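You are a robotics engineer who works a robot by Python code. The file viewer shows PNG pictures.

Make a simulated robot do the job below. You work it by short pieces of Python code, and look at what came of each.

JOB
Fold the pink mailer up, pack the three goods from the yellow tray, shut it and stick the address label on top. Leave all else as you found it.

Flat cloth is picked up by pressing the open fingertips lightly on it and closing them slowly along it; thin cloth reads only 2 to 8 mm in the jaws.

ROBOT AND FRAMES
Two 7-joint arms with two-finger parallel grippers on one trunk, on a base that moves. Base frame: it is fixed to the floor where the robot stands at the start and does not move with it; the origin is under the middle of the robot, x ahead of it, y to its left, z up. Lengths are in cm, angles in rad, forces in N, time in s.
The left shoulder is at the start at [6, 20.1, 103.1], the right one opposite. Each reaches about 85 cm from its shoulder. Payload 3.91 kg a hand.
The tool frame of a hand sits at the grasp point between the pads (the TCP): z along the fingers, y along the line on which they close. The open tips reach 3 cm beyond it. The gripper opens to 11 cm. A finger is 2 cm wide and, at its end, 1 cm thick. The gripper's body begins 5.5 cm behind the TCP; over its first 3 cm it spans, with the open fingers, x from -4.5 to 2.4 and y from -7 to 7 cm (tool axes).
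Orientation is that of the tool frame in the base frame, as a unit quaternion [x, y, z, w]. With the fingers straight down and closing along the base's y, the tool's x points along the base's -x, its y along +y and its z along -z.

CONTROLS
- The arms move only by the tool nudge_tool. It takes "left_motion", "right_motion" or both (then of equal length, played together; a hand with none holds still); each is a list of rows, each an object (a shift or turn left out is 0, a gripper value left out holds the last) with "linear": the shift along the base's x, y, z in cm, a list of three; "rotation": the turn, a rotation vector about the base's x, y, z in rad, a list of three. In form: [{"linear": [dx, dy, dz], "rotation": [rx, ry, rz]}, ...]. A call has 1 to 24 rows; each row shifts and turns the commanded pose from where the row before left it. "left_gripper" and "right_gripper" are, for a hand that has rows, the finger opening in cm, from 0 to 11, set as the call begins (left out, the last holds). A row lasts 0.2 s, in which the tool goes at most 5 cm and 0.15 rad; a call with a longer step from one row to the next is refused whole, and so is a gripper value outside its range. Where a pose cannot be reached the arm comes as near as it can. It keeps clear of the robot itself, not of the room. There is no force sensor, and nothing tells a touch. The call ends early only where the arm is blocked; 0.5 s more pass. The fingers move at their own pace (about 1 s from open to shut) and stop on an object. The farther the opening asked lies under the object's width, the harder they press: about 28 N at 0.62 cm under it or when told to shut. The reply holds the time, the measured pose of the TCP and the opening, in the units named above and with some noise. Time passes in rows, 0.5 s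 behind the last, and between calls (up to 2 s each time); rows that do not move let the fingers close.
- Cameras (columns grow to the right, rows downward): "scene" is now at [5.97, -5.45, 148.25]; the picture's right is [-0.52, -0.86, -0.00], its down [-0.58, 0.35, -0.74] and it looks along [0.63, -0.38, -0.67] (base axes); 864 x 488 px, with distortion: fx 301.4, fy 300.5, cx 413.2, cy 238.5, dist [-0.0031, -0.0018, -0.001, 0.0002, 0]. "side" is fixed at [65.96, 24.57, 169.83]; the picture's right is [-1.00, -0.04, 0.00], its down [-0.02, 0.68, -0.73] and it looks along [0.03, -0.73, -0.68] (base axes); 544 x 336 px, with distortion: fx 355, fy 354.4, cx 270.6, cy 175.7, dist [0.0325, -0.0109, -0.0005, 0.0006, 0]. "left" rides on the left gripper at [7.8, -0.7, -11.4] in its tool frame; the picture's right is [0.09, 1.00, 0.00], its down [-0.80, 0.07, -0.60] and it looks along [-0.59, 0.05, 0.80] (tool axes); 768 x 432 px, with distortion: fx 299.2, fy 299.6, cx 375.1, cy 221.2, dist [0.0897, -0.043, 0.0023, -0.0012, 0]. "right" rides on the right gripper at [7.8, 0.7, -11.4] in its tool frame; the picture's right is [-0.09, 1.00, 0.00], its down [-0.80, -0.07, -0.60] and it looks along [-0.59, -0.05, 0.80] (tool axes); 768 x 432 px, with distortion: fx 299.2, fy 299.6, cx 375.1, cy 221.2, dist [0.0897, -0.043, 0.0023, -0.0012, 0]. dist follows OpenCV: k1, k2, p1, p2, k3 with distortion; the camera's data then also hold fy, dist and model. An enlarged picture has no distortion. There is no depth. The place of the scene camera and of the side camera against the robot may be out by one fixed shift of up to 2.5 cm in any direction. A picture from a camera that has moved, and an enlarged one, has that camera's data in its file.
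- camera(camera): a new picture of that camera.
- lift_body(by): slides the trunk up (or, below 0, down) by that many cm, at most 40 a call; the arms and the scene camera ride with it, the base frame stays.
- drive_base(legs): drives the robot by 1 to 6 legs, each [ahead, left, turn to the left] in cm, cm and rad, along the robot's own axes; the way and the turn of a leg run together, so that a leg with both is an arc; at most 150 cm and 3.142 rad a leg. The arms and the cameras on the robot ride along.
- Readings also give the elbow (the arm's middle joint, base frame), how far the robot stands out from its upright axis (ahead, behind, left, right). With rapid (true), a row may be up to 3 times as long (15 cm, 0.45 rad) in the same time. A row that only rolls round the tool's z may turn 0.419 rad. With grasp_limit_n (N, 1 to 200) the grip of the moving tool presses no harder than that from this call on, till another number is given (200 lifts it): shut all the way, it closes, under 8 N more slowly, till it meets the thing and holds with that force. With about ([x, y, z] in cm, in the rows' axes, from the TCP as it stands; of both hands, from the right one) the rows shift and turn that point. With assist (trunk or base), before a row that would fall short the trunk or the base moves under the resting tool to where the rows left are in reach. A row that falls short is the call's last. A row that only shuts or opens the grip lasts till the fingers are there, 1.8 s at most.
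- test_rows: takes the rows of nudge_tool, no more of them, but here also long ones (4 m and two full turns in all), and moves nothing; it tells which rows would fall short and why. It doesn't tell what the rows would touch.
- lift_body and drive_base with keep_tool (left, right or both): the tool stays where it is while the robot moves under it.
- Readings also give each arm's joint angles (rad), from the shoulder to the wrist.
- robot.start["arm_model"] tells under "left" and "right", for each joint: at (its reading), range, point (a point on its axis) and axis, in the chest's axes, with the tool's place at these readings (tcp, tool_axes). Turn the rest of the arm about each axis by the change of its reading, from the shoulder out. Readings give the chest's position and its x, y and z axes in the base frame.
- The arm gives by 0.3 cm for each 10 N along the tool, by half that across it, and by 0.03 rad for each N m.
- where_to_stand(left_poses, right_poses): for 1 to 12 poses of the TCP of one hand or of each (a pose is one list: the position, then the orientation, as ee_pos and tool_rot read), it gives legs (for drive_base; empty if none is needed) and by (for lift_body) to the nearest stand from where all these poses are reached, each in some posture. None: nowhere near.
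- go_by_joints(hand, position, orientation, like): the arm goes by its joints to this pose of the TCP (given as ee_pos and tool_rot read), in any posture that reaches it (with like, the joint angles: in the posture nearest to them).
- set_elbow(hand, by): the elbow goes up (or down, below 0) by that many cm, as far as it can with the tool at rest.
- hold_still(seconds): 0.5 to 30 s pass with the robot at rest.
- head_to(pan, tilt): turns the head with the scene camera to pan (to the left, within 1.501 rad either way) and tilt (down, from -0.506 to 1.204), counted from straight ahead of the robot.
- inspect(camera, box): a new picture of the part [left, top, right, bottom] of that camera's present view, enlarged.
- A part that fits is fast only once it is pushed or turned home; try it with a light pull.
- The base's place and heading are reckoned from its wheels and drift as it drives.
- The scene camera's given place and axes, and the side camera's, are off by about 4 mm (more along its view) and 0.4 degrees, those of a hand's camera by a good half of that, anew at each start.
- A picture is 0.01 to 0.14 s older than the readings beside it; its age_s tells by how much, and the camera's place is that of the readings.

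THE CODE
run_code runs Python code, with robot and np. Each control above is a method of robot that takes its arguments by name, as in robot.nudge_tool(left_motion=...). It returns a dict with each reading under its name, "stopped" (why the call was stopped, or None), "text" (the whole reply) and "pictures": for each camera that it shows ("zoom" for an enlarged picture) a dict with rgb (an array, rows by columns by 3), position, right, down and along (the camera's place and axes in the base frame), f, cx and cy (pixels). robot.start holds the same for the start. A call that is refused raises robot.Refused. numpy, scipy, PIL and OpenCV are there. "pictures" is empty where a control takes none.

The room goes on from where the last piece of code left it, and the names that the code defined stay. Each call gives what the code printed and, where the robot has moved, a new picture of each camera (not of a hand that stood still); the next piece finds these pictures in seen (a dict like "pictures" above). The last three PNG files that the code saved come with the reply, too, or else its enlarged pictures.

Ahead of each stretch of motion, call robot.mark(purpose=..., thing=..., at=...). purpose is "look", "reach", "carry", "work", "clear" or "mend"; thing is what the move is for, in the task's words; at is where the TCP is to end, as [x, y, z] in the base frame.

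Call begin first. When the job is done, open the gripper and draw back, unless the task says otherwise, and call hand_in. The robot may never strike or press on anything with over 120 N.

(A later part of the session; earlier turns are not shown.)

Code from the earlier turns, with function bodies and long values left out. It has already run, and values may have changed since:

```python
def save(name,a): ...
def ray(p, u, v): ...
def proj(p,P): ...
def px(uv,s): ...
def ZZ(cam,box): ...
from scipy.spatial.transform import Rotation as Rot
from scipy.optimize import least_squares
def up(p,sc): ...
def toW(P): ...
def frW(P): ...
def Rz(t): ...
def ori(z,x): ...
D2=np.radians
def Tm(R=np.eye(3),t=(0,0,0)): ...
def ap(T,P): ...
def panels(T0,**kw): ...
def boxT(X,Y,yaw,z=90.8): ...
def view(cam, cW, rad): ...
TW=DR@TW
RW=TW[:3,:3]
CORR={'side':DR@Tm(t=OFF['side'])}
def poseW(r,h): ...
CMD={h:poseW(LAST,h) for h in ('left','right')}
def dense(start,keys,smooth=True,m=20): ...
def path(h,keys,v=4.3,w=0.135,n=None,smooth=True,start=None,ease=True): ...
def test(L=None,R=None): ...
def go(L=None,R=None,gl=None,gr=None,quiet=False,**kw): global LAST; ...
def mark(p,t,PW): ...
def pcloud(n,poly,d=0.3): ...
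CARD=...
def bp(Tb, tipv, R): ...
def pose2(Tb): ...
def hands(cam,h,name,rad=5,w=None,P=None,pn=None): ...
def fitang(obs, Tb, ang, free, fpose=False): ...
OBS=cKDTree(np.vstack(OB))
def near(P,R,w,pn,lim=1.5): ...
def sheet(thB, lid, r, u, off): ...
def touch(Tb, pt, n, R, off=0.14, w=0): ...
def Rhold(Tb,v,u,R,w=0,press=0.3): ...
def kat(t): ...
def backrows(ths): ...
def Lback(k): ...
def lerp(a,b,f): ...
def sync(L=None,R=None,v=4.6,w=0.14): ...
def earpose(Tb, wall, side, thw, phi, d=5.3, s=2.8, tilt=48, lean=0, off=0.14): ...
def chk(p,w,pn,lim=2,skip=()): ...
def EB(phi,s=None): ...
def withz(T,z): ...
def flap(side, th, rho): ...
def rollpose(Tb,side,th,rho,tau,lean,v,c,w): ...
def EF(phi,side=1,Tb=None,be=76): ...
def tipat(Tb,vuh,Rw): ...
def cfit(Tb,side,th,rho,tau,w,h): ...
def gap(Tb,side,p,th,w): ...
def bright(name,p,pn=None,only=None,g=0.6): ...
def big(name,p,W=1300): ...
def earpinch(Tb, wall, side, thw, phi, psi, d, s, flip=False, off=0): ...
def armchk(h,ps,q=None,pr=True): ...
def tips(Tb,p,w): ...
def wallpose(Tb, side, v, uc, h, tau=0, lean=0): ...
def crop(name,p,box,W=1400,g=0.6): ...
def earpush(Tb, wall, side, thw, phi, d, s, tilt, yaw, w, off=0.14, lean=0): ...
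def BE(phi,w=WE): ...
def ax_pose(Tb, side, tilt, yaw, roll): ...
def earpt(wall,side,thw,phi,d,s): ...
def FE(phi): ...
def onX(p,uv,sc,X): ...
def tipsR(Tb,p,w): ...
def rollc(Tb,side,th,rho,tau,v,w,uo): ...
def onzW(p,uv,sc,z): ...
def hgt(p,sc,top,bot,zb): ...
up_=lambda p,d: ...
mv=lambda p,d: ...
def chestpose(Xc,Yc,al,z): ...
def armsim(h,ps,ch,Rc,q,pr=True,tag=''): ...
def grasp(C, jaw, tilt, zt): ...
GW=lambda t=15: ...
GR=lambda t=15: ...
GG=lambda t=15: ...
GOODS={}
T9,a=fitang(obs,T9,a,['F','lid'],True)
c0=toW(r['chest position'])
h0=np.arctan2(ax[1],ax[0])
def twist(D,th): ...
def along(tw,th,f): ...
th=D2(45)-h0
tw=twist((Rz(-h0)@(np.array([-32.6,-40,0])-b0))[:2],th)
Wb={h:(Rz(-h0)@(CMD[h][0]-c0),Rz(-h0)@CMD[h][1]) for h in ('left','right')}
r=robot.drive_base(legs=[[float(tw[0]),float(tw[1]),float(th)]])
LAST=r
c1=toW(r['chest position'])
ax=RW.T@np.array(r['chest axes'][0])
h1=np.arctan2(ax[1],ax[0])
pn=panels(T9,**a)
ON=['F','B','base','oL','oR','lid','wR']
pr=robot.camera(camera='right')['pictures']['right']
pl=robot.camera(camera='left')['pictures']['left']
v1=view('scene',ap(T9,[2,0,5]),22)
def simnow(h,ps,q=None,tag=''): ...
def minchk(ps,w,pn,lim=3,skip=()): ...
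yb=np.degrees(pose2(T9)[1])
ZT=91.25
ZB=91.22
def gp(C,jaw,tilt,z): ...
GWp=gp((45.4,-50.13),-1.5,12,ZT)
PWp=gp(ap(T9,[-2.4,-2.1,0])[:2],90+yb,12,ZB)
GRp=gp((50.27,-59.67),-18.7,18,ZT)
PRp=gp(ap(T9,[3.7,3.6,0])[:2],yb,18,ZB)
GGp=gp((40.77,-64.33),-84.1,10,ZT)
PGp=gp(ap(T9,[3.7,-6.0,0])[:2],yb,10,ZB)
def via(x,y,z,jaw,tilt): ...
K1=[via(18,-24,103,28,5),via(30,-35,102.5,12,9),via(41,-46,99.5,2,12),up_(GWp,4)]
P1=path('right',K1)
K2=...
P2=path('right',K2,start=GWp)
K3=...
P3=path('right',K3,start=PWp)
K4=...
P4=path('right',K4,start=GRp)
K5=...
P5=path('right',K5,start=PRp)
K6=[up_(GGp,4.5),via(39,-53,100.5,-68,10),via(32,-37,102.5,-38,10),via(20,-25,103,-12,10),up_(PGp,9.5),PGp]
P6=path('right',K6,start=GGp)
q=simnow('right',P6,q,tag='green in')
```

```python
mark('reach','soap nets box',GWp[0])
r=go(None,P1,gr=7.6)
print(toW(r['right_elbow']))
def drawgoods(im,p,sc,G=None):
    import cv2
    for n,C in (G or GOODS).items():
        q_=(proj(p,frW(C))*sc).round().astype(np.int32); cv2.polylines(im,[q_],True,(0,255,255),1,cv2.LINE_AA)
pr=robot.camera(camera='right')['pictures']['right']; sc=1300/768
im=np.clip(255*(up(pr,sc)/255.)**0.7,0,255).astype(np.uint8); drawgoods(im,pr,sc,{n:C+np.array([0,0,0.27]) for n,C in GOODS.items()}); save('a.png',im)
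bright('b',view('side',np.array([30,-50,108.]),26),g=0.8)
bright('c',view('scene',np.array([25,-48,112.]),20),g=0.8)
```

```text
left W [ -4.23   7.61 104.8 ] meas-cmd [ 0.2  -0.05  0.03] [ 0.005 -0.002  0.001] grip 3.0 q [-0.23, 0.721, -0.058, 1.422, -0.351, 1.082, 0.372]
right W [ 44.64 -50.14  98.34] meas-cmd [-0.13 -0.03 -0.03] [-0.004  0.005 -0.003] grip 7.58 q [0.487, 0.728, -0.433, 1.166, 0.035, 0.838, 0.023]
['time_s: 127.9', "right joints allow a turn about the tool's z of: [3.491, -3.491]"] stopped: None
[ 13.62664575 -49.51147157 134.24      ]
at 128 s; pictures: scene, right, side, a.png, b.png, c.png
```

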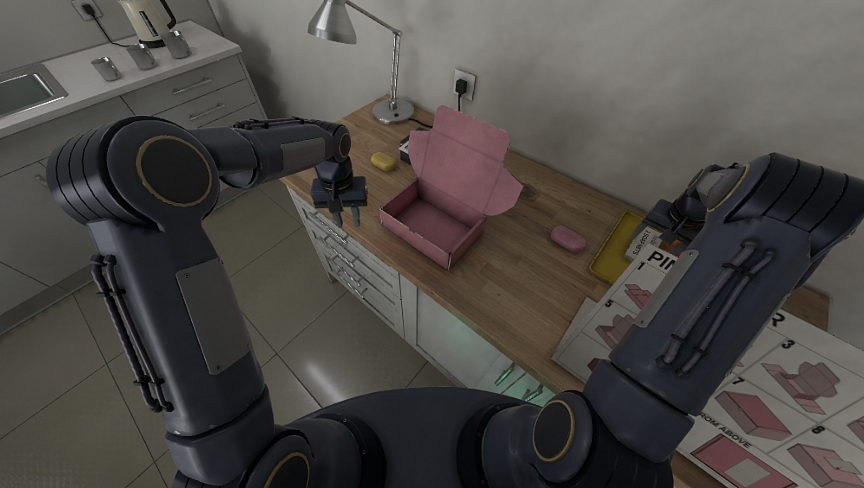

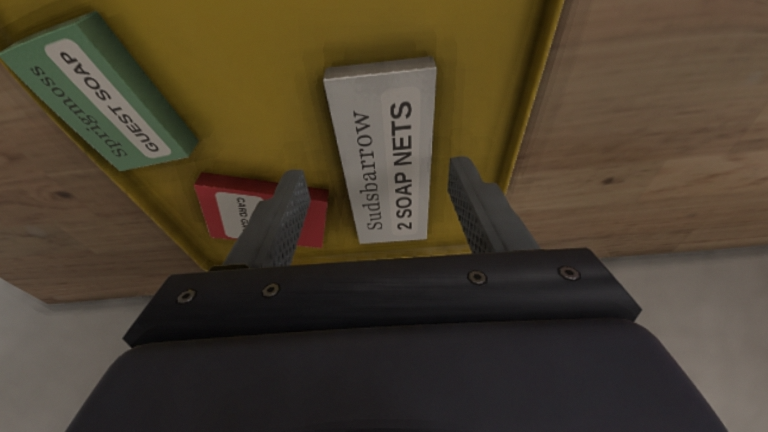

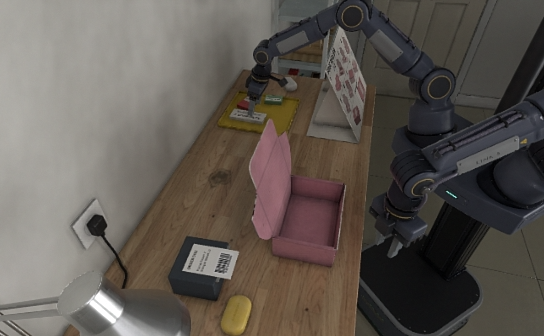

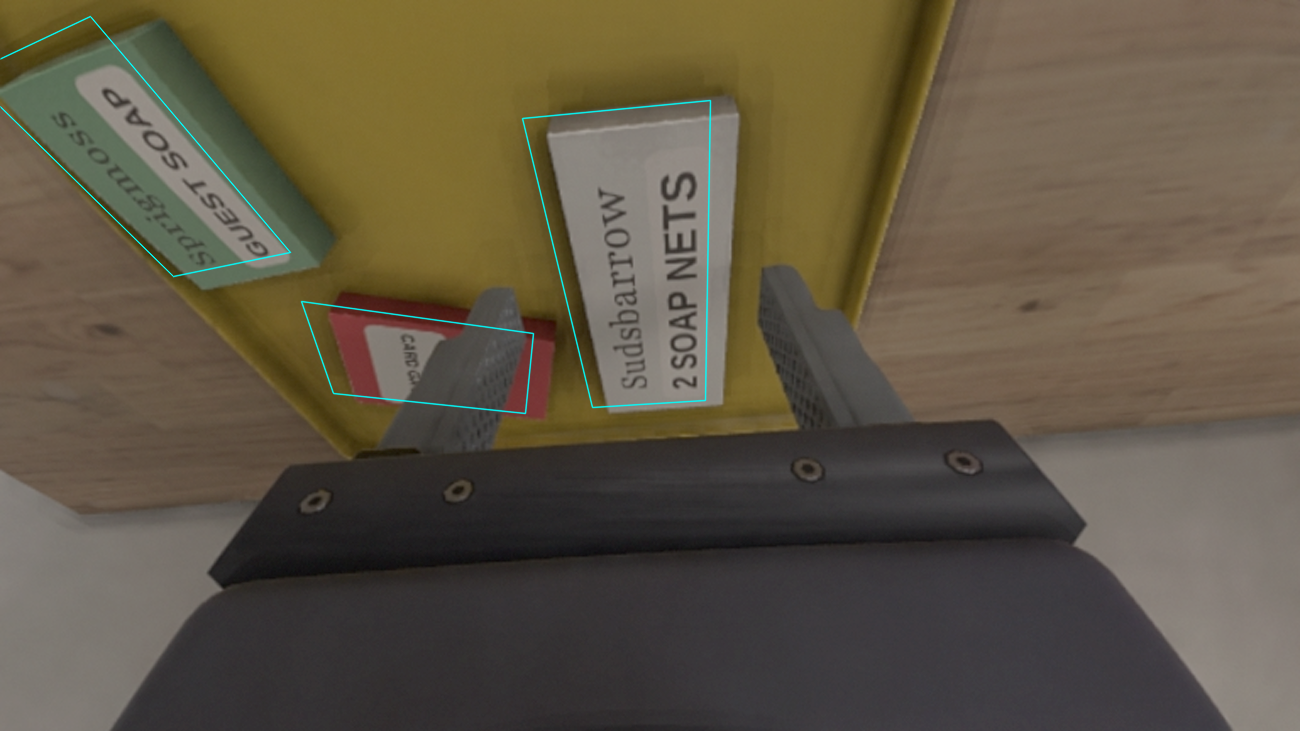

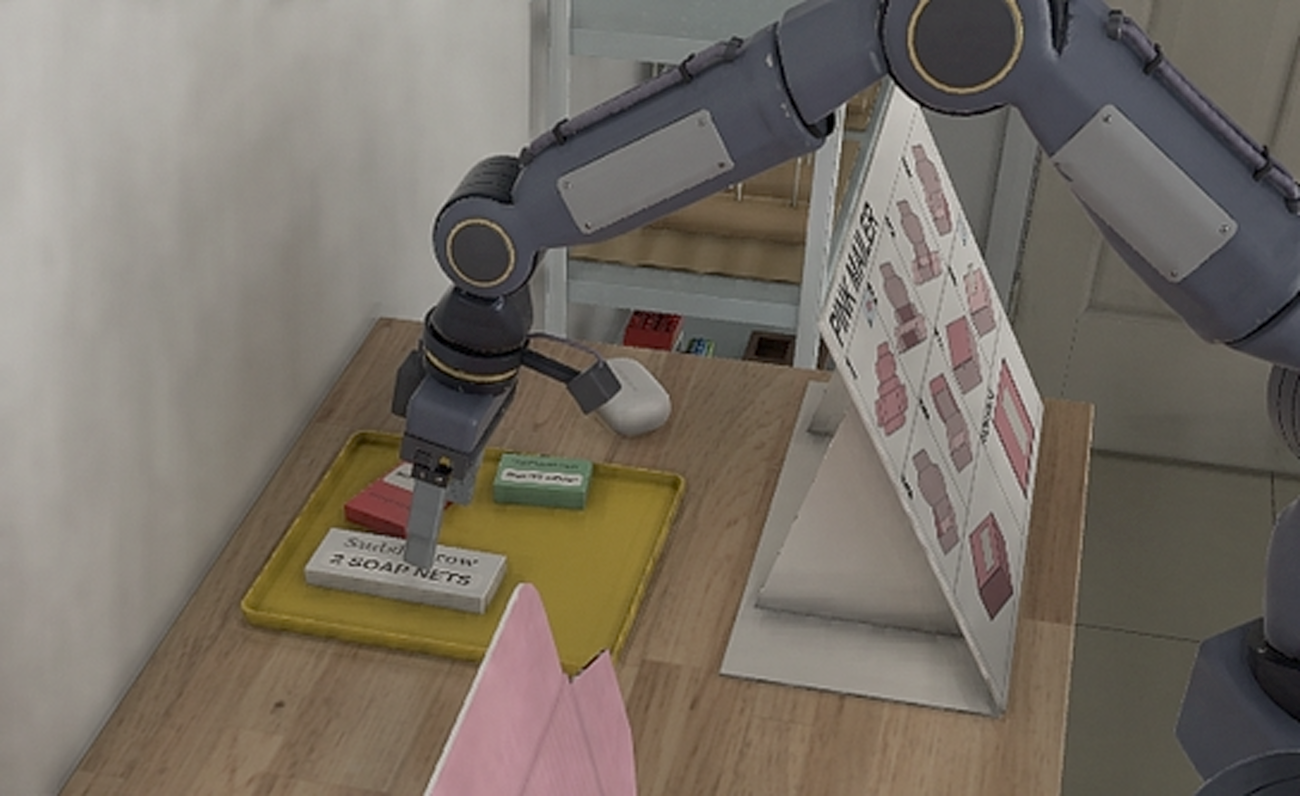

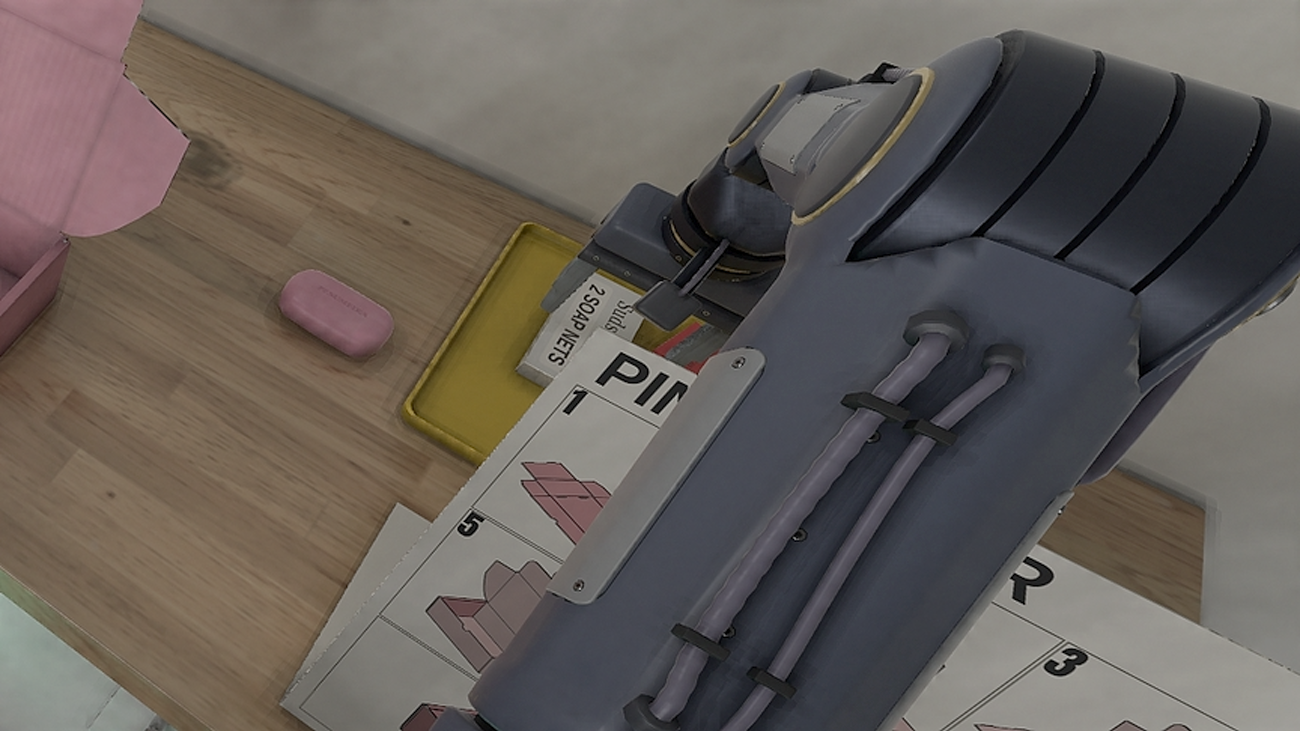

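```python
ob={'white':[(722,405),(608,412),(549,132),(739,112)],'red':[(545,418),(356,401),(329,308),(556,340)],'green':[(320,265),(203,289),(1,92),(132,33)]}
def resg(x):
    out=[]
    for n in ob:
        C=(GOODS[n]-np.array([46,-57,0]))@Rz(x[3]).T+np.array([46,-57,0])+x[:3]
        out.append((proj(pr,frW(C))*sc-np.array(ob[n])).ravel())
    return np.concatenate(out)
s_=least_squares(resg,np.zeros(4)); print(s_.x.round(3),s_.fun.round(0))
x=s_.x; G2={n:(GOODS[n]-np.array([46,-57,0]))@Rz(x[3]).T+np.array([46,-57,0])+x[:3] for n in GOODS}
for n in G2: print(n,G2[n].mean(0).round(2))
print('floor reading',90.95+x[2])
```

```text
[0.5   0.784 0.323 0.008] [ 1. -0.  2. -0.  2.  1. -3.  1. -0.  0.  1. -2.  0.  3. -1.  0.  0. -2.
  2. -2. -2. -3. -2.  3.]
white [ 47.92 -49.39  92.67]
red [ 50.79 -58.85  92.59]
green [ 41.33 -63.58  92.87]
floor reading 91.27290343073028
at 128 s; pictures: none, as the robot has not moved
```

```python
ZT=91.5; ZB=91.27; cm=np.array([0.1,0.03,0])
GWp=gp(np.array([45.9,-49.35])+cm[:2],-1.0,12,ZT)
GRp=gp(G2['red'].mean(0)[:2]+cm[:2],-18.2,18,ZT); GGp=gp(G2['green'].mean(0)[:2]+cm[:2],-83.6,10,ZT)
off=np.array([-0.1,0.15])   # box as the hand camera saw it after the drive
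PWp=gp(ap(T9,[-2.3,-2.0,0])[:2]+off,90+yb,12,ZB)
Pd=[lerp(CMD['right'],GWp,0.45),up_(GWp,0.7),GWp]; Pd[0]=(np.r_[GWp[0][:2]*0.85+CMD['right'][0][:2]*0.15,Pd[0][0][2]],Pd[0][1])
r=go(None,Pd,quiet=True)
K2=[up_(GWp,4.5),via(42,-44,100.5,4,12),via(30.5,-32.5,102.5,24,12),via(18,-22,103,52,12),via(12.5,-11,102,80,12),up_(PWp,8)]
P2=path('right',K2,start=GWp); print(len(P2),minchk(dense(GWp,P2,False,2),5.5,pn)); q=simnow('right',P2,tag='white in')
mark('carry','soap nets box',PWp[0])
r=go(None,[CMD['right']],gr=0,grasp_limit_n=15)
if 5.0<r['right_grip_width']<5.8:
    r=go(None,P2)
    pr=robot.camera(camera='right')['pictures']['right']; bright('a',pr,pn,only=['F','B','base','oL','oR'])
    bright('b',view('scene',ap(T9,[0,0,5]),14),pn,only=['F','B','base','oL','oR']); bright('c',view('side',ap(T9,[0,0,5]),14),pn,only=['F','B','base','oL','oR'])
```

```text
17 {'fing-TABLE': (0.9, 0), 'fing-F': (2.3, 34)}
white in right err 0.00 marg 0.82 card 5.2 q4min 1.13 |q6|min 0.72 q [-0.26  0.81 -0.01  1.42 -0.3   0.84 -0.38] elb [  5. -35. 138.] wr [ 13. -10. 122.]
left W [ -4.23   7.61 104.8 ] meas-cmd [ 0.2  -0.05  0.03] [ 0.005 -0.002  0.001] grip 3.0 q [-0.23, 0.721, -0.058, 1.424, -0.351, 1.082, 0.372]
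right W [ 45.27 -49.13  94.78] meas-cmd [-0.11  0.18  0.16] [-0.001  0.006 -0.003] grip 5.43 q [0.506, 0.808, -0.415, 1.141, 0.049, 0.78, 0.023]
['time_s: 130.4', "right joints allow a turn about the tool's z of: [3.491, -3.491]"] stopped: None
left W [ -4.36   7.65 104.81] meas-cmd [ 0.07 -0.01  0.04] [ 0.004 -0.003  0.001] grip 3.0 q [-0.23, 0.721, -0.058, 1.424, -0.351, 1.082, 0.372]
right W [ 12.59  -5.03 102.65] meas-cmd [0.03 0.38 0.26] [-0.003 -0.    -0.003] grip 5.44 q [-0.258, 0.81, 0.007, 1.407, -0.312, 0.855, -0.363]
['time_s: 135.1', "right joints allow a turn about the tool's z of: [4.189, -2.967]"] stopped: None
at 135 s; pictures: scene, right, side, a.png, b.png, c.png
```

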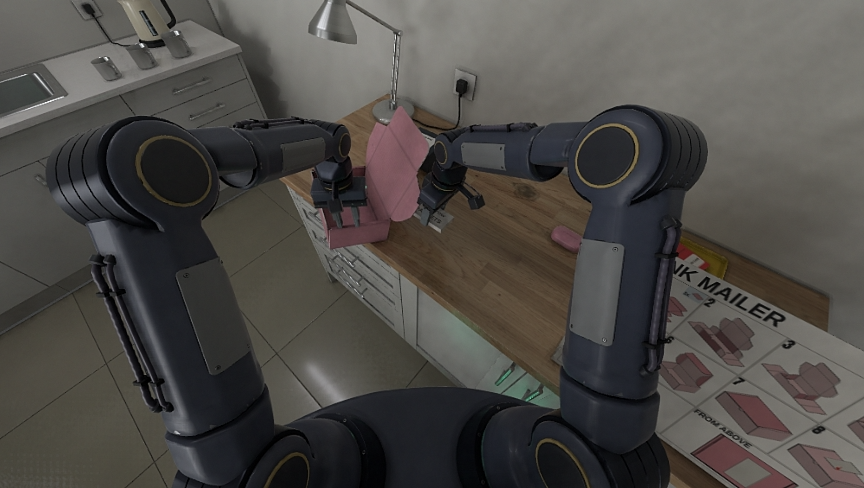

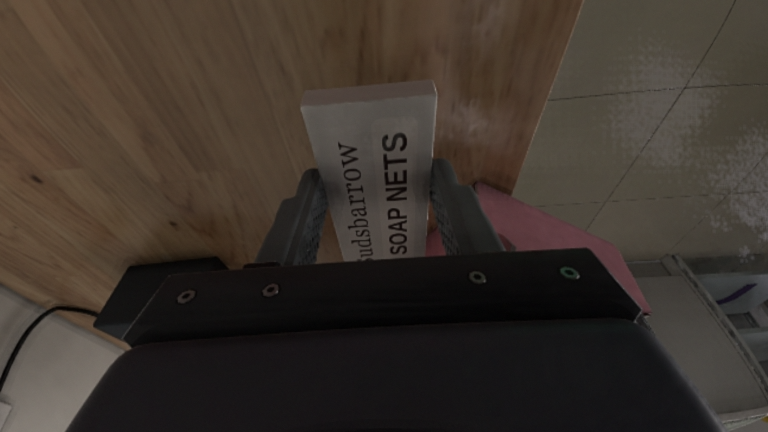

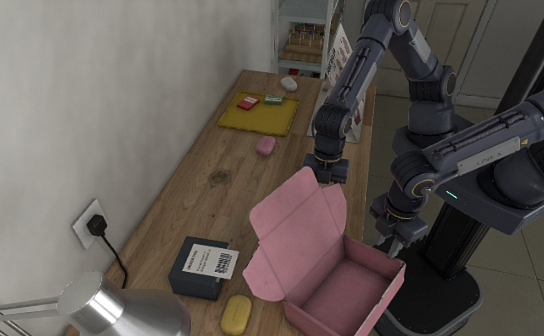

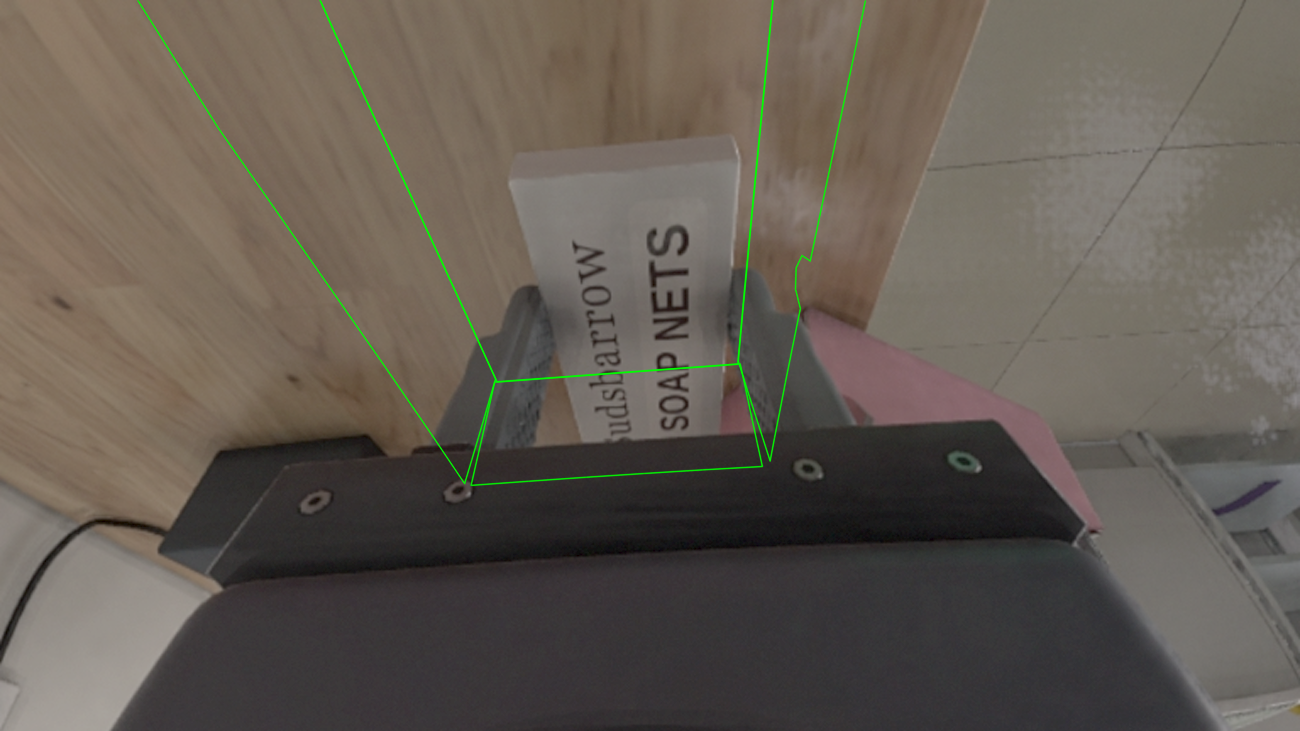

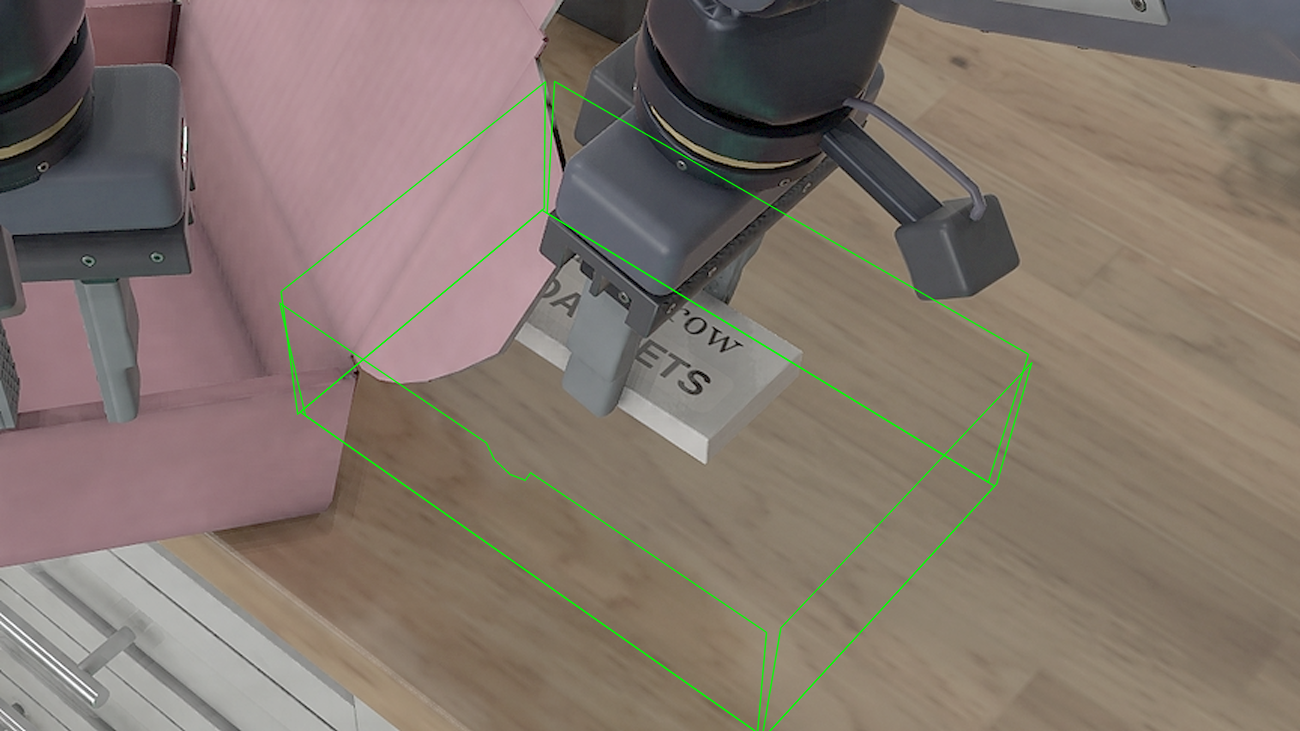

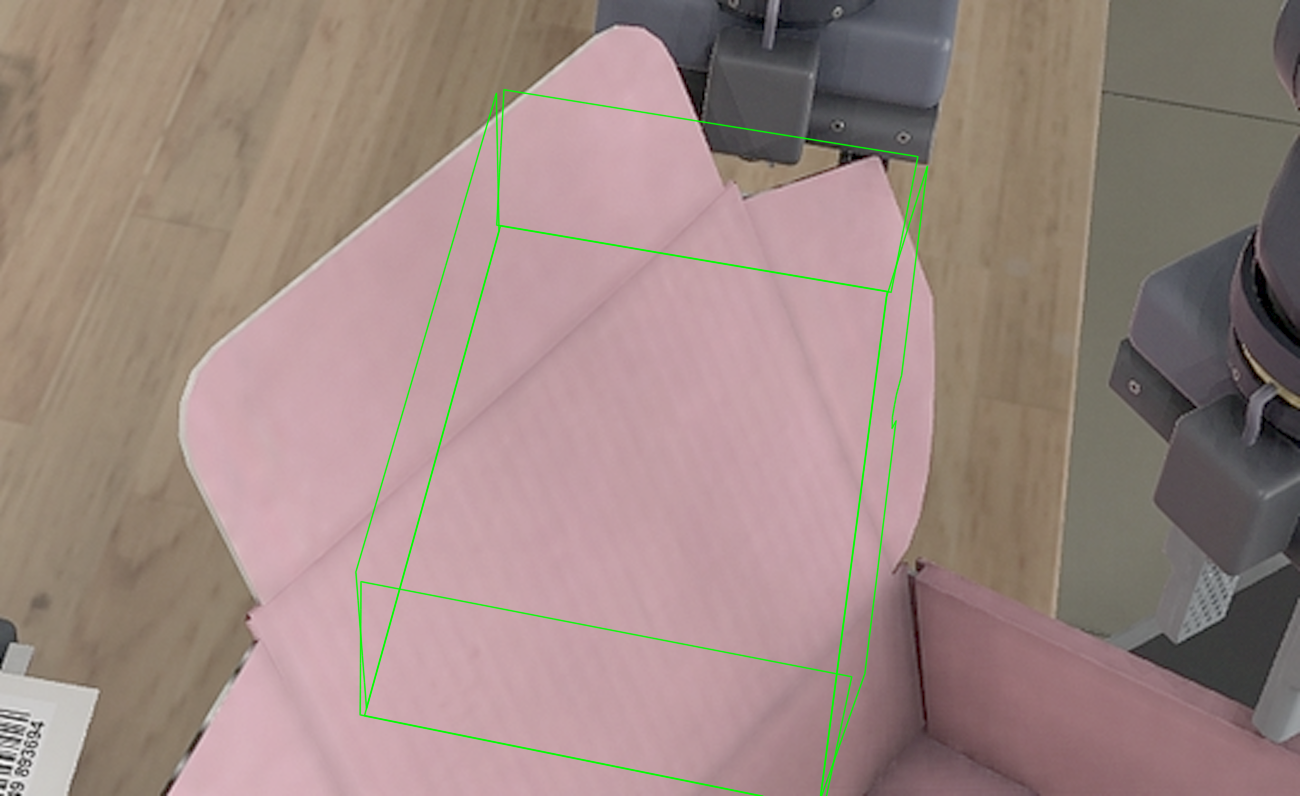

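```python
v1=view('scene',np.array([10,15,99.]),22); v2=ZZ('side',[190,150,440,336]); 
bright('a',v1); bright('b',v2); pl=robot.camera(camera='left')['pictures']['left']; bright('c',pl)
```

```text
at 135 s; pictures: a.png, b.png, c.png
```

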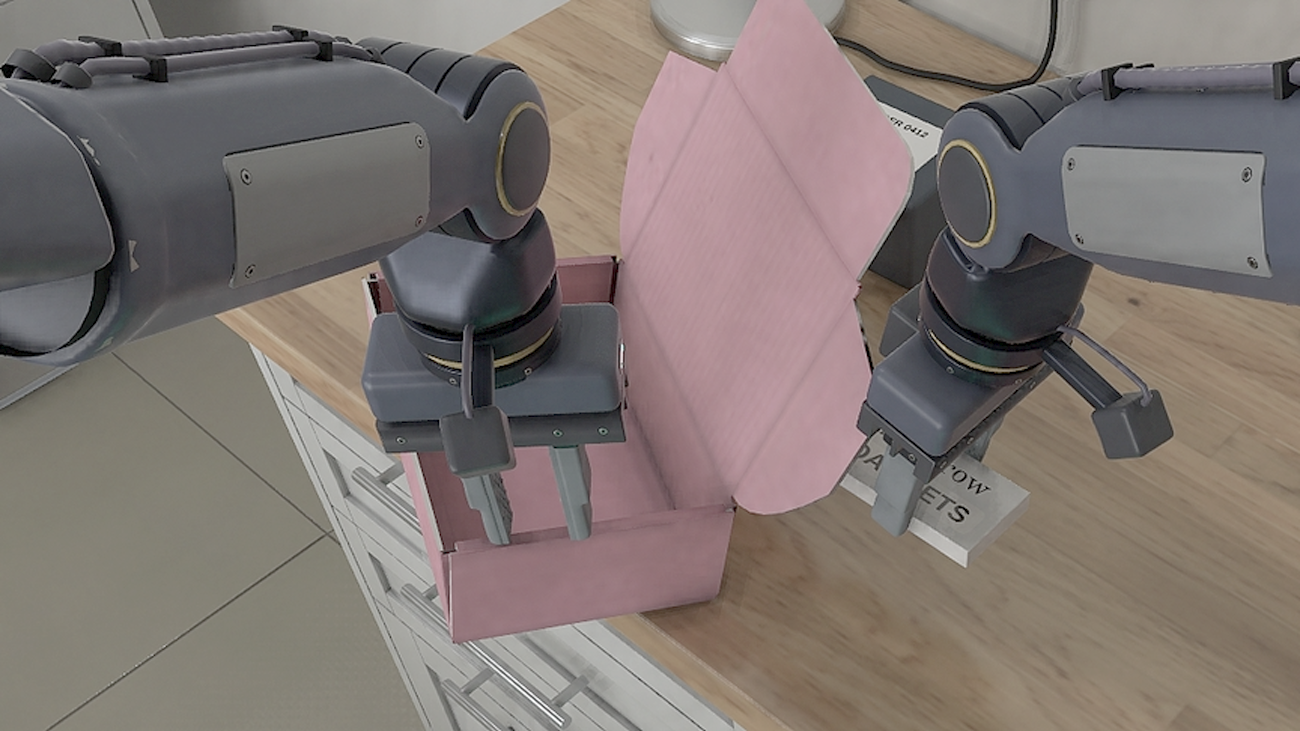

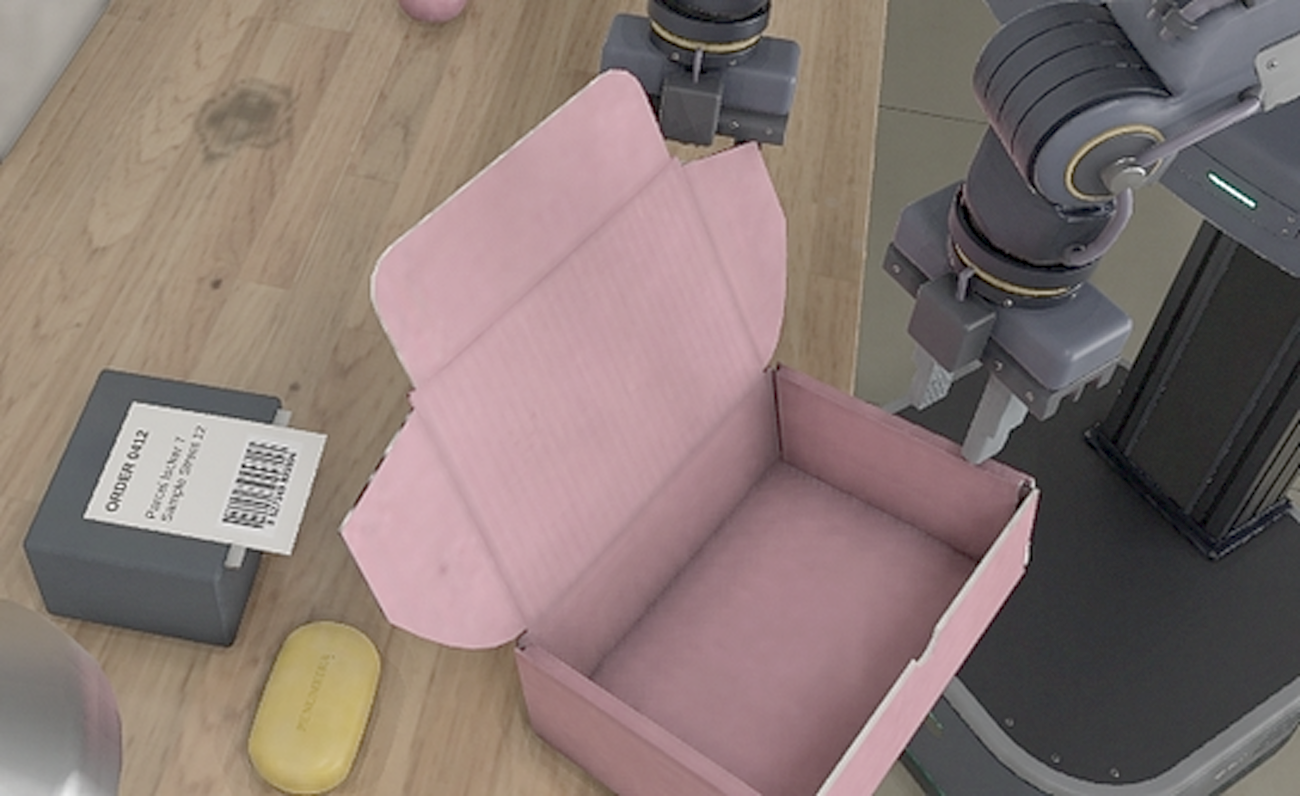

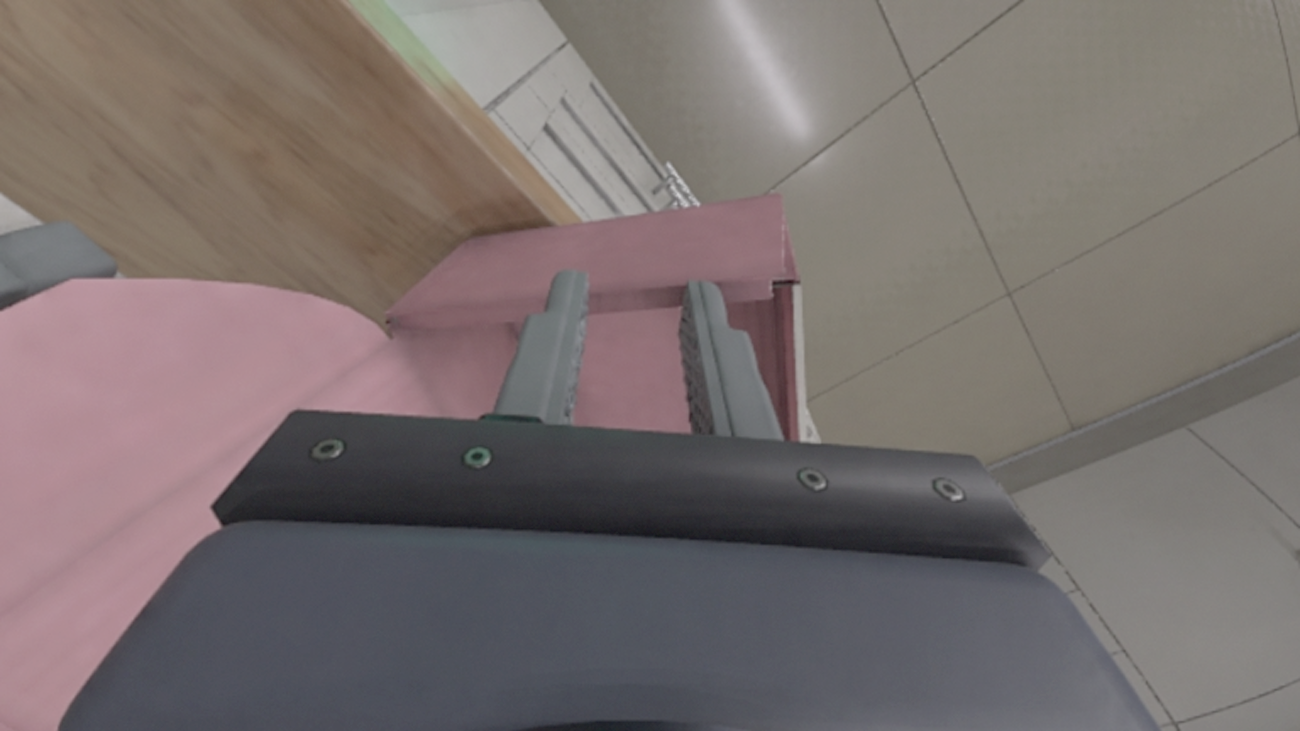

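```python
sv1=1300/v1['rgb'].shape[1]; sv2=1300/v2['rgb'].shape[1]; sl=1300/768
Tg=boxT(5,19,D2(-30),90.92)
o_sc=[(v1,sv1,(733,511),'oR',(7.8,-19.2)),(v1,sv1,(450,555),'oR',(-7.8,-19.2)),(v1,sv1,(454,641),'oR',(-7.8,-11.85)),(v1,sv1,(718,598),'oR',(7.8,-11.85)),(v1,sv1,(614,258),'oL',(7.8,19.2)),(v1,sv1,(669,53),'wL',(27.15,17.1))]
o_sd=[(v2,sv2,(778,366),'oR',(7.8,-19.2)),(v2,sv2,(517,648),'oL',(7.8,19.2)),(v2,sv2,(1037,491),'F',(-14.9,-11.55)),(v2,sv2,(341,530),'wL',(27.15,17.1)),(v2,sv2,(756,142),'wR',(27.15,-17.1))]
o_l=[(pl,sl,(779,195),'oR',(-7.8,-11.85)),(pl,sl,(470,239),'oR',(7.8,-11.85)),(pl,sl,(387,319),'oR',(7.8,-19.2)),(pl,sl,(798,283),'oR',(-7.8,-19.2))]
Ts,a1=fitang(o_sc+o_sd,Tg,a,['lid'],True); Ts1,_=fitang(o_sc,Tg,a1,[],True); Ts2,_=fitang(o_sd,Tg,a1,[],True)
Tl,_=fitang(o_l,withz(Tg,91.2),a1,[],True)
pn=panels(Ts,**a1)
print({n:ap(Ts,p_).round(1) for n,p_ in dict(fr=[-7.8,-11.85,0],br=[7.8,-11.85,0],fl=[-7.8,11.85,0],bl=[7.8,11.85,0]).items()})
print('L in box',ap(np.linalg.inv(Ts),CMD['left'][0]).round(1),'R in box',ap(np.linalg.inv(Ts),CMD['right'][0]).round(1))
for n in ('wR','wL','tuck'): print(n,ap(pn[n][0],pn[n][1]).round(1).tolist())
# held item in the tool frame
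Pm,Rm=GWp[0]+np.array([-0.11,0.18,0.16]),GWp[1]
def itemcloud(C,hh_):
    f=np.linspace(0,1,12); P=np.array([C[0]+(C[1]-C[0])*i+(C[3]-C[0])*j-np.array([0,0,k]) for i in f for j in f for k in (0,hh_/2,hh_)]); return P
HELD=(itemcloud(G2['white'],1.4)-Pm)@Rm
def heldchk(p,H,pn,lim=3):
    Q=H@p[1].T+p[0]; out=[]
    for n,(T,poly) in pn.items():
        if n.startswith('slot'): continue
        d=pcloud(n,poly).query((Q-T[:3,3])@T[:3,:3],distance_upper_bound=lim)[0].min()
        if d<lim: out.append('item-%s %.1f'%(n,d))
    for nm,tr in (('CARD',CARD),('OBST',OBS)):
        d=tr.query(Q,distance_upper_bound=lim)[0].min()
        if d<lim: out.append('item-%s %.1f'%(nm,d))
    return out
print(heldchk(CMD['right'],HELD,pn),chk(CMD['right'],5.4,pn,3),chk(CMD['left'],3,pn,4))
pn0=panels(T9,**a)
for i,p in enumerate(P2): print(i,heldchk(p,HELD,pn0),end=';')
```

```text
{'lid': -28.1} (array([ 3.89, 18.18, 90.92]), -0.4821) res [0.51 1.85 1.89 0.98 0.3  0.42 0.09 0.29 2.36 0.31 0.24]
{} (array([ 4.22, 18.86, 90.92]), -0.5104) res [1.05 1.41 1.06 0.83 0.71 0.82]
{} (array([ 3.6 , 17.3 , 90.92]), -0.4442) res [0.6  0.44 1.28 0.34 0.66]
{} (array([ 3.73, 17.99, 91.2 ]), -0.5651) res [0.64 0.56 0.72 0.58]
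{'fr': array([-8.5, 11.3, 90.9]), 'br': array([ 5.3,  4.1, 90.9]), 'fl': array([ 2.5, 32.3, 90.9]), 'bl': array([16.3, 25.1, 90.9])}
L in box [ -2.5 -13.2  13.8] R in box [ 18.6 -16.9  11.5]
wR [[12.6, 1.5, 110.6], [8.6, -3.6, 108.7], [6.1, -2.3, 103.9], [5.5, 0.2, 101.3], [5.4, 1.8, 99.8], [5.6, 3.2, 99.0], [6.2, 4.9, 98.6]]
wL [[22.5, 20.5, 110.6], [24.5, 26.7, 108.7], [21.9, 28.0, 103.9], [19.6, 27.1, 101.3], [18.2, 26.3, 99.8], [17.2, 25.3, 99.0], [16.1, 23.9, 98.6]]
tuck [[13.1, 1.8, 111.2], [15.3, 0.6, 115.2], [16.2, 0.8, 116.4], [17.2, 2.0, 116.9], [24.8, 16.5, 116.9], [25.2, 17.9, 116.4], [24.8, 18.8, 115.2], [22.6, 19.9, 111.2]]
['item-lid 2.3', 'item-wR 2.4'] ['body-wR 0.3', 'fing-wR 2.1'] ['fing-feR 3.7', 'fing-oR 3.5', 'fing-sR 3.5', 'fing-iR 3.5']
0 [];1 [];2 [];3 [];4 [];5 [];6 [];7 [];8 [];9 ['item-wR 0.2'];10 ['item-lid 1.9', 'item-wR 0.1'];11 ['item-lid 1.0', 'item-wR 1.0'];12 [];13 [];14 [];15 [];16 [];
at 135 s; pictures: none, as the robot has not moved
```

```python
def fit6(obs,T0,ang,free):
    def mk(x):
        a_=dict(ang); a_.update(dict(zip(free,x[6:]))); return T0@Tm(Rot.from_rotvec(x[3:6]).as_matrix(),x[:3]),a_
    def res(x):
        T,a_=mk(x); pn_=panels(T,**a_); return np.concatenate([np.cross(ap(TW@pn_[n][0],[*vu,0])-p['position'],ray(p,*px(uv,sc))) for p,sc,uv,n,vu in obs])
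    s=least_squares(res,np.r_[np.zeros(6),[ang.get(k,0) for k in free]]); T,a_=mk(s.x)
    print({k:round(float(a_[k]),1) for k in free},T[:3,3].round(2),'ypr',Rot.from_matrix(T[:3,:3]).as_euler('ZYX',degrees=True).round(1),'res',np.linalg.norm(s.fun.reshape(-1,3),axis=1).round(2)); return T,a_
T10,a1=fit6(o_sc+o_sd+o_l,Ts,a,['lid','wR'])
print({n:ap(T10,p_).round(1) for n,p_ in dict(fr=[-7.8,-11.85,0],br=[7.8,-11.85,0],fl=[-7.8,11.85,0],bl=[7.8,11.85,0]).items()})
pn=panels(T10,**a1)
for n in ('wR','tuck'): print(n,ap(pn[n][0],pn[n][1]).round(1).tolist())
print(heldchk(CMD['right'],HELD,pn),chk(CMD['right'],5.4,pn,3),chk(CMD['left'],3,pn,4))
bright('a',v1,pn,only=['F','B','base','oL','oR','lid','wR','wL','tuck'])
bright('b',view('scene',np.array([9,-2,105.]),6))
bright('c',view('left',np.array([9,-2,104.]),8))
```

```text
{'lid': -16.0, 'wR': -1.2} [ 2.58 18.33 92.48] ypr [-26.8  11.8   0. ] res [0.33 0.27 0.43 0.28 0.11 0.08 0.14 0.1  0.12 0.08 0.19 0.37 0.42 0.19
 0.55]
{'fr': array([-9.6, 11.2, 94.1]), 'br': array([ 4. ,  4.3, 90.9]), 'fl': array([ 1.1, 32.3, 94.1]), 'bl': array([14.7, 25.5, 90.9])}
wR [[12.7, 1.2, 110.4], [8.9, -4.0, 108.4], [6.3, -2.7, 103.6], [5.7, -0.3, 101.0], [5.6, 1.3, 99.5], [5.7, 2.7, 98.7], [6.3, 4.5, 98.3]]
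tuck [[13.2, 1.5, 111.0], [15.3, 0.4, 115.0], [16.2, 0.6, 116.2], [17.2, 1.7, 116.8], [24.6, 16.4, 116.8], [25.0, 17.8, 116.2], [24.6, 18.7, 115.0], [22.4, 19.8, 111.0]]
['item-lid 2.0', 'item-wR 2.3'] ['body-wR 0.2', 'fing-wR 1.6'] ['fing-F 2.7', 'fing-feR 1.2', 'fing-beR 3.8', 'fing-oR 1.0', 'fing-sR 1.0', 'fing-iR 1.0']
at 135 s; pictures: a.png, b.png, c.png
```

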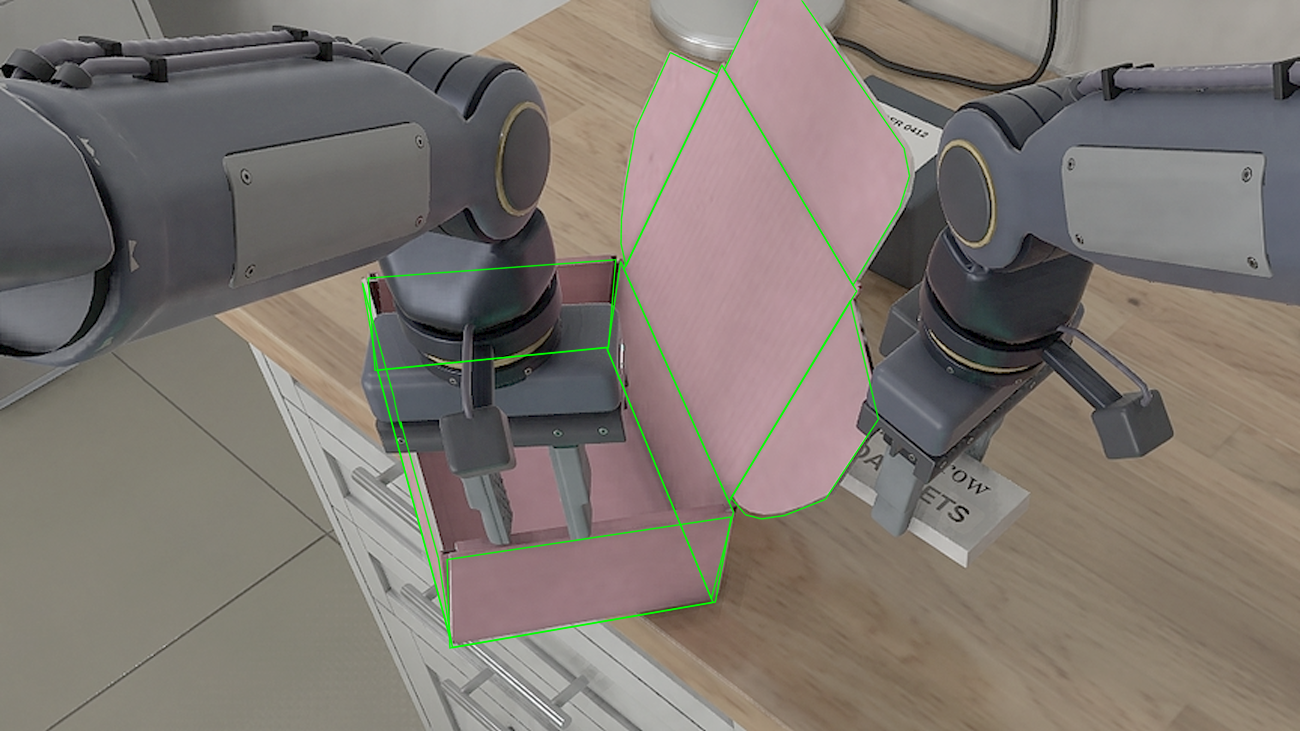

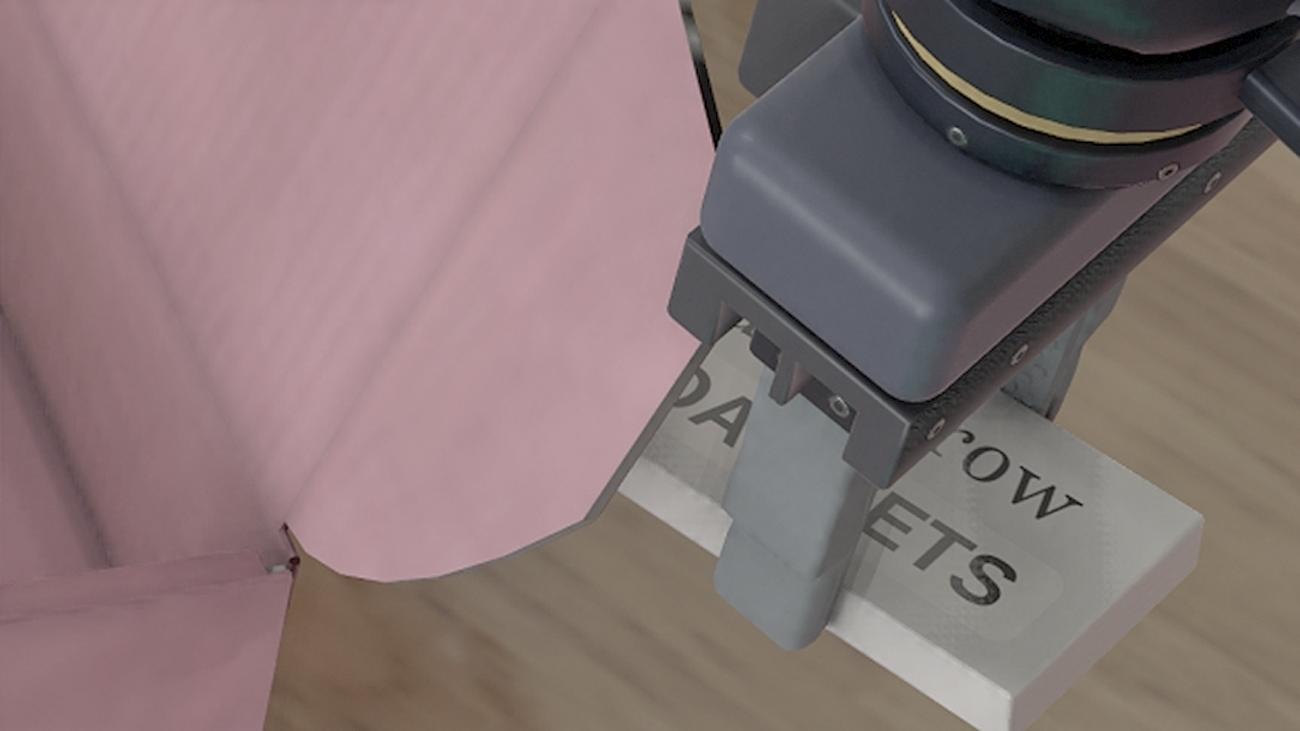

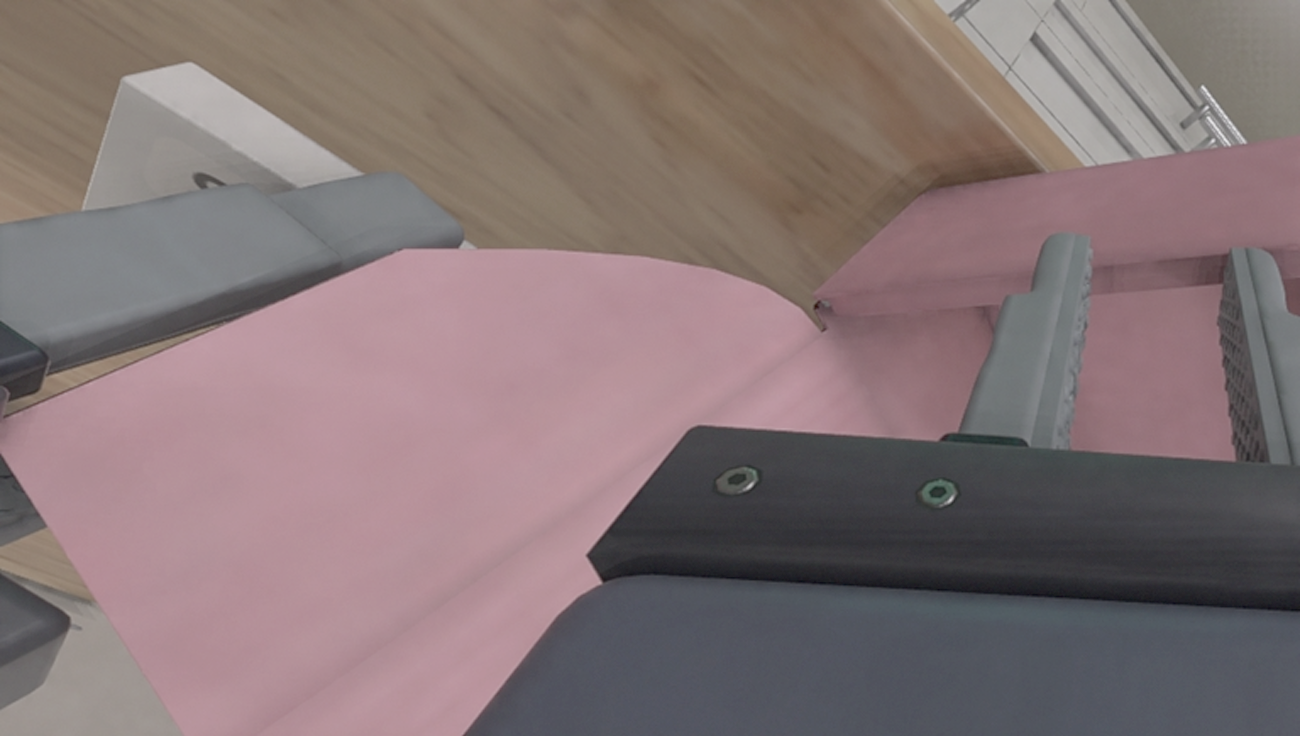

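```python
def frontpinch(Tb,u,h,F=85.7):
    rad=np.array([-np.cos(D2(F)),0,np.sin(D2(F))]); R=ori(-rad,[0,-1,0]); return bp(Tb,np.array([-7.65,u,-0.14])+rad*h,R)
# the left camera's own view of the near corner refines the pose for that hand
TLh,_=fit6(o_l+[(pl,sl,(776,286),'sR',(-7.4,-19.85))]+o_sc[:4]+o_sd[2:3],T10,a1,[])
FP=frontpinch(T10,-4.5,3.4); FP=(FP[0]+np.array([0,0,0.25]),FP[1]); print(FP[0],frontpinch(TLh,-4.5,3.4)[0],FP[1].round(2))
L0=CMD['left']; pre=(FP[0]-5.8*FP[1][:,2],FP[1])
k1=(L0[0]*0.7+pre[0]*0.3+np.array([0,0,1.3]),lerp(L0,pre,0.3)[1])
Lp=path('left',[k1,pre,FP],v=3.5)
print(len(Lp),minchk(dense(L0,Lp,False,2),4,pn,2.5)); simnow('left',Lp); test(Lp,None)
mark('mend','pink mailer',FP[0])
r=go(Lp,None,gl=4)
hands('left','left','a',rad=8,pn=pn); bright('b',view('scene',np.array([-2,14,99.]),12))
```

```text
{} [ 2.52 18.18 92.54] ypr [-26.9  11.2  -0.2] res [0.23 0.43 0.22 0.45 0.57 0.32 0.39 0.52 0.24 0.27]
[ -5.41475887  17.32616204 100.49470149] [ -5.54106108  17.2385971  100.24514302] [[-0.45 -0.88 -0.12]
 [-0.89  0.45  0.06]
 [-0.    0.13 -0.99]]
6 {'fing-F': (1.9, 9), 'fing-feR': (1.1, 0), 'fing-oR': (0.9, 0), 'fing-sR': (0.9, 0), 'fing-iR': (0.9, 0)}
 left err 0.00 marg 0.72 card 50.1 q4min 1.06 |q6|min 1.15 q [-0.15  0.94 -0.18  1.12 -0.36  1.18  0.51] elb [-25.  -1. 134.] wr [ -3.  16. 121.]
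6 rows: every row is in reach
left W [ -5.4   17.26 100.46] meas-cmd [ 0.02 -0.07 -0.03] [ 0.003 -0.001 -0.003] grip 3.99 q [-0.152, 0.93, -0.182, 1.126, -0.36, 1.173, 0.511]
right W [ 12.6   -5.04 102.66] meas-cmd [0.03 0.37 0.27] [-0.     0.    -0.003] grip 5.44 q [-0.258, 0.808, 0.007, 1.408, -0.312, 0.855, -0.363]
['time_s: 136.7', "left joints allow a turn about the tool's z of: [3.84, -3.142]"] stopped: None
at 137 s; pictures: scene, left, side, a.png, b.png
```

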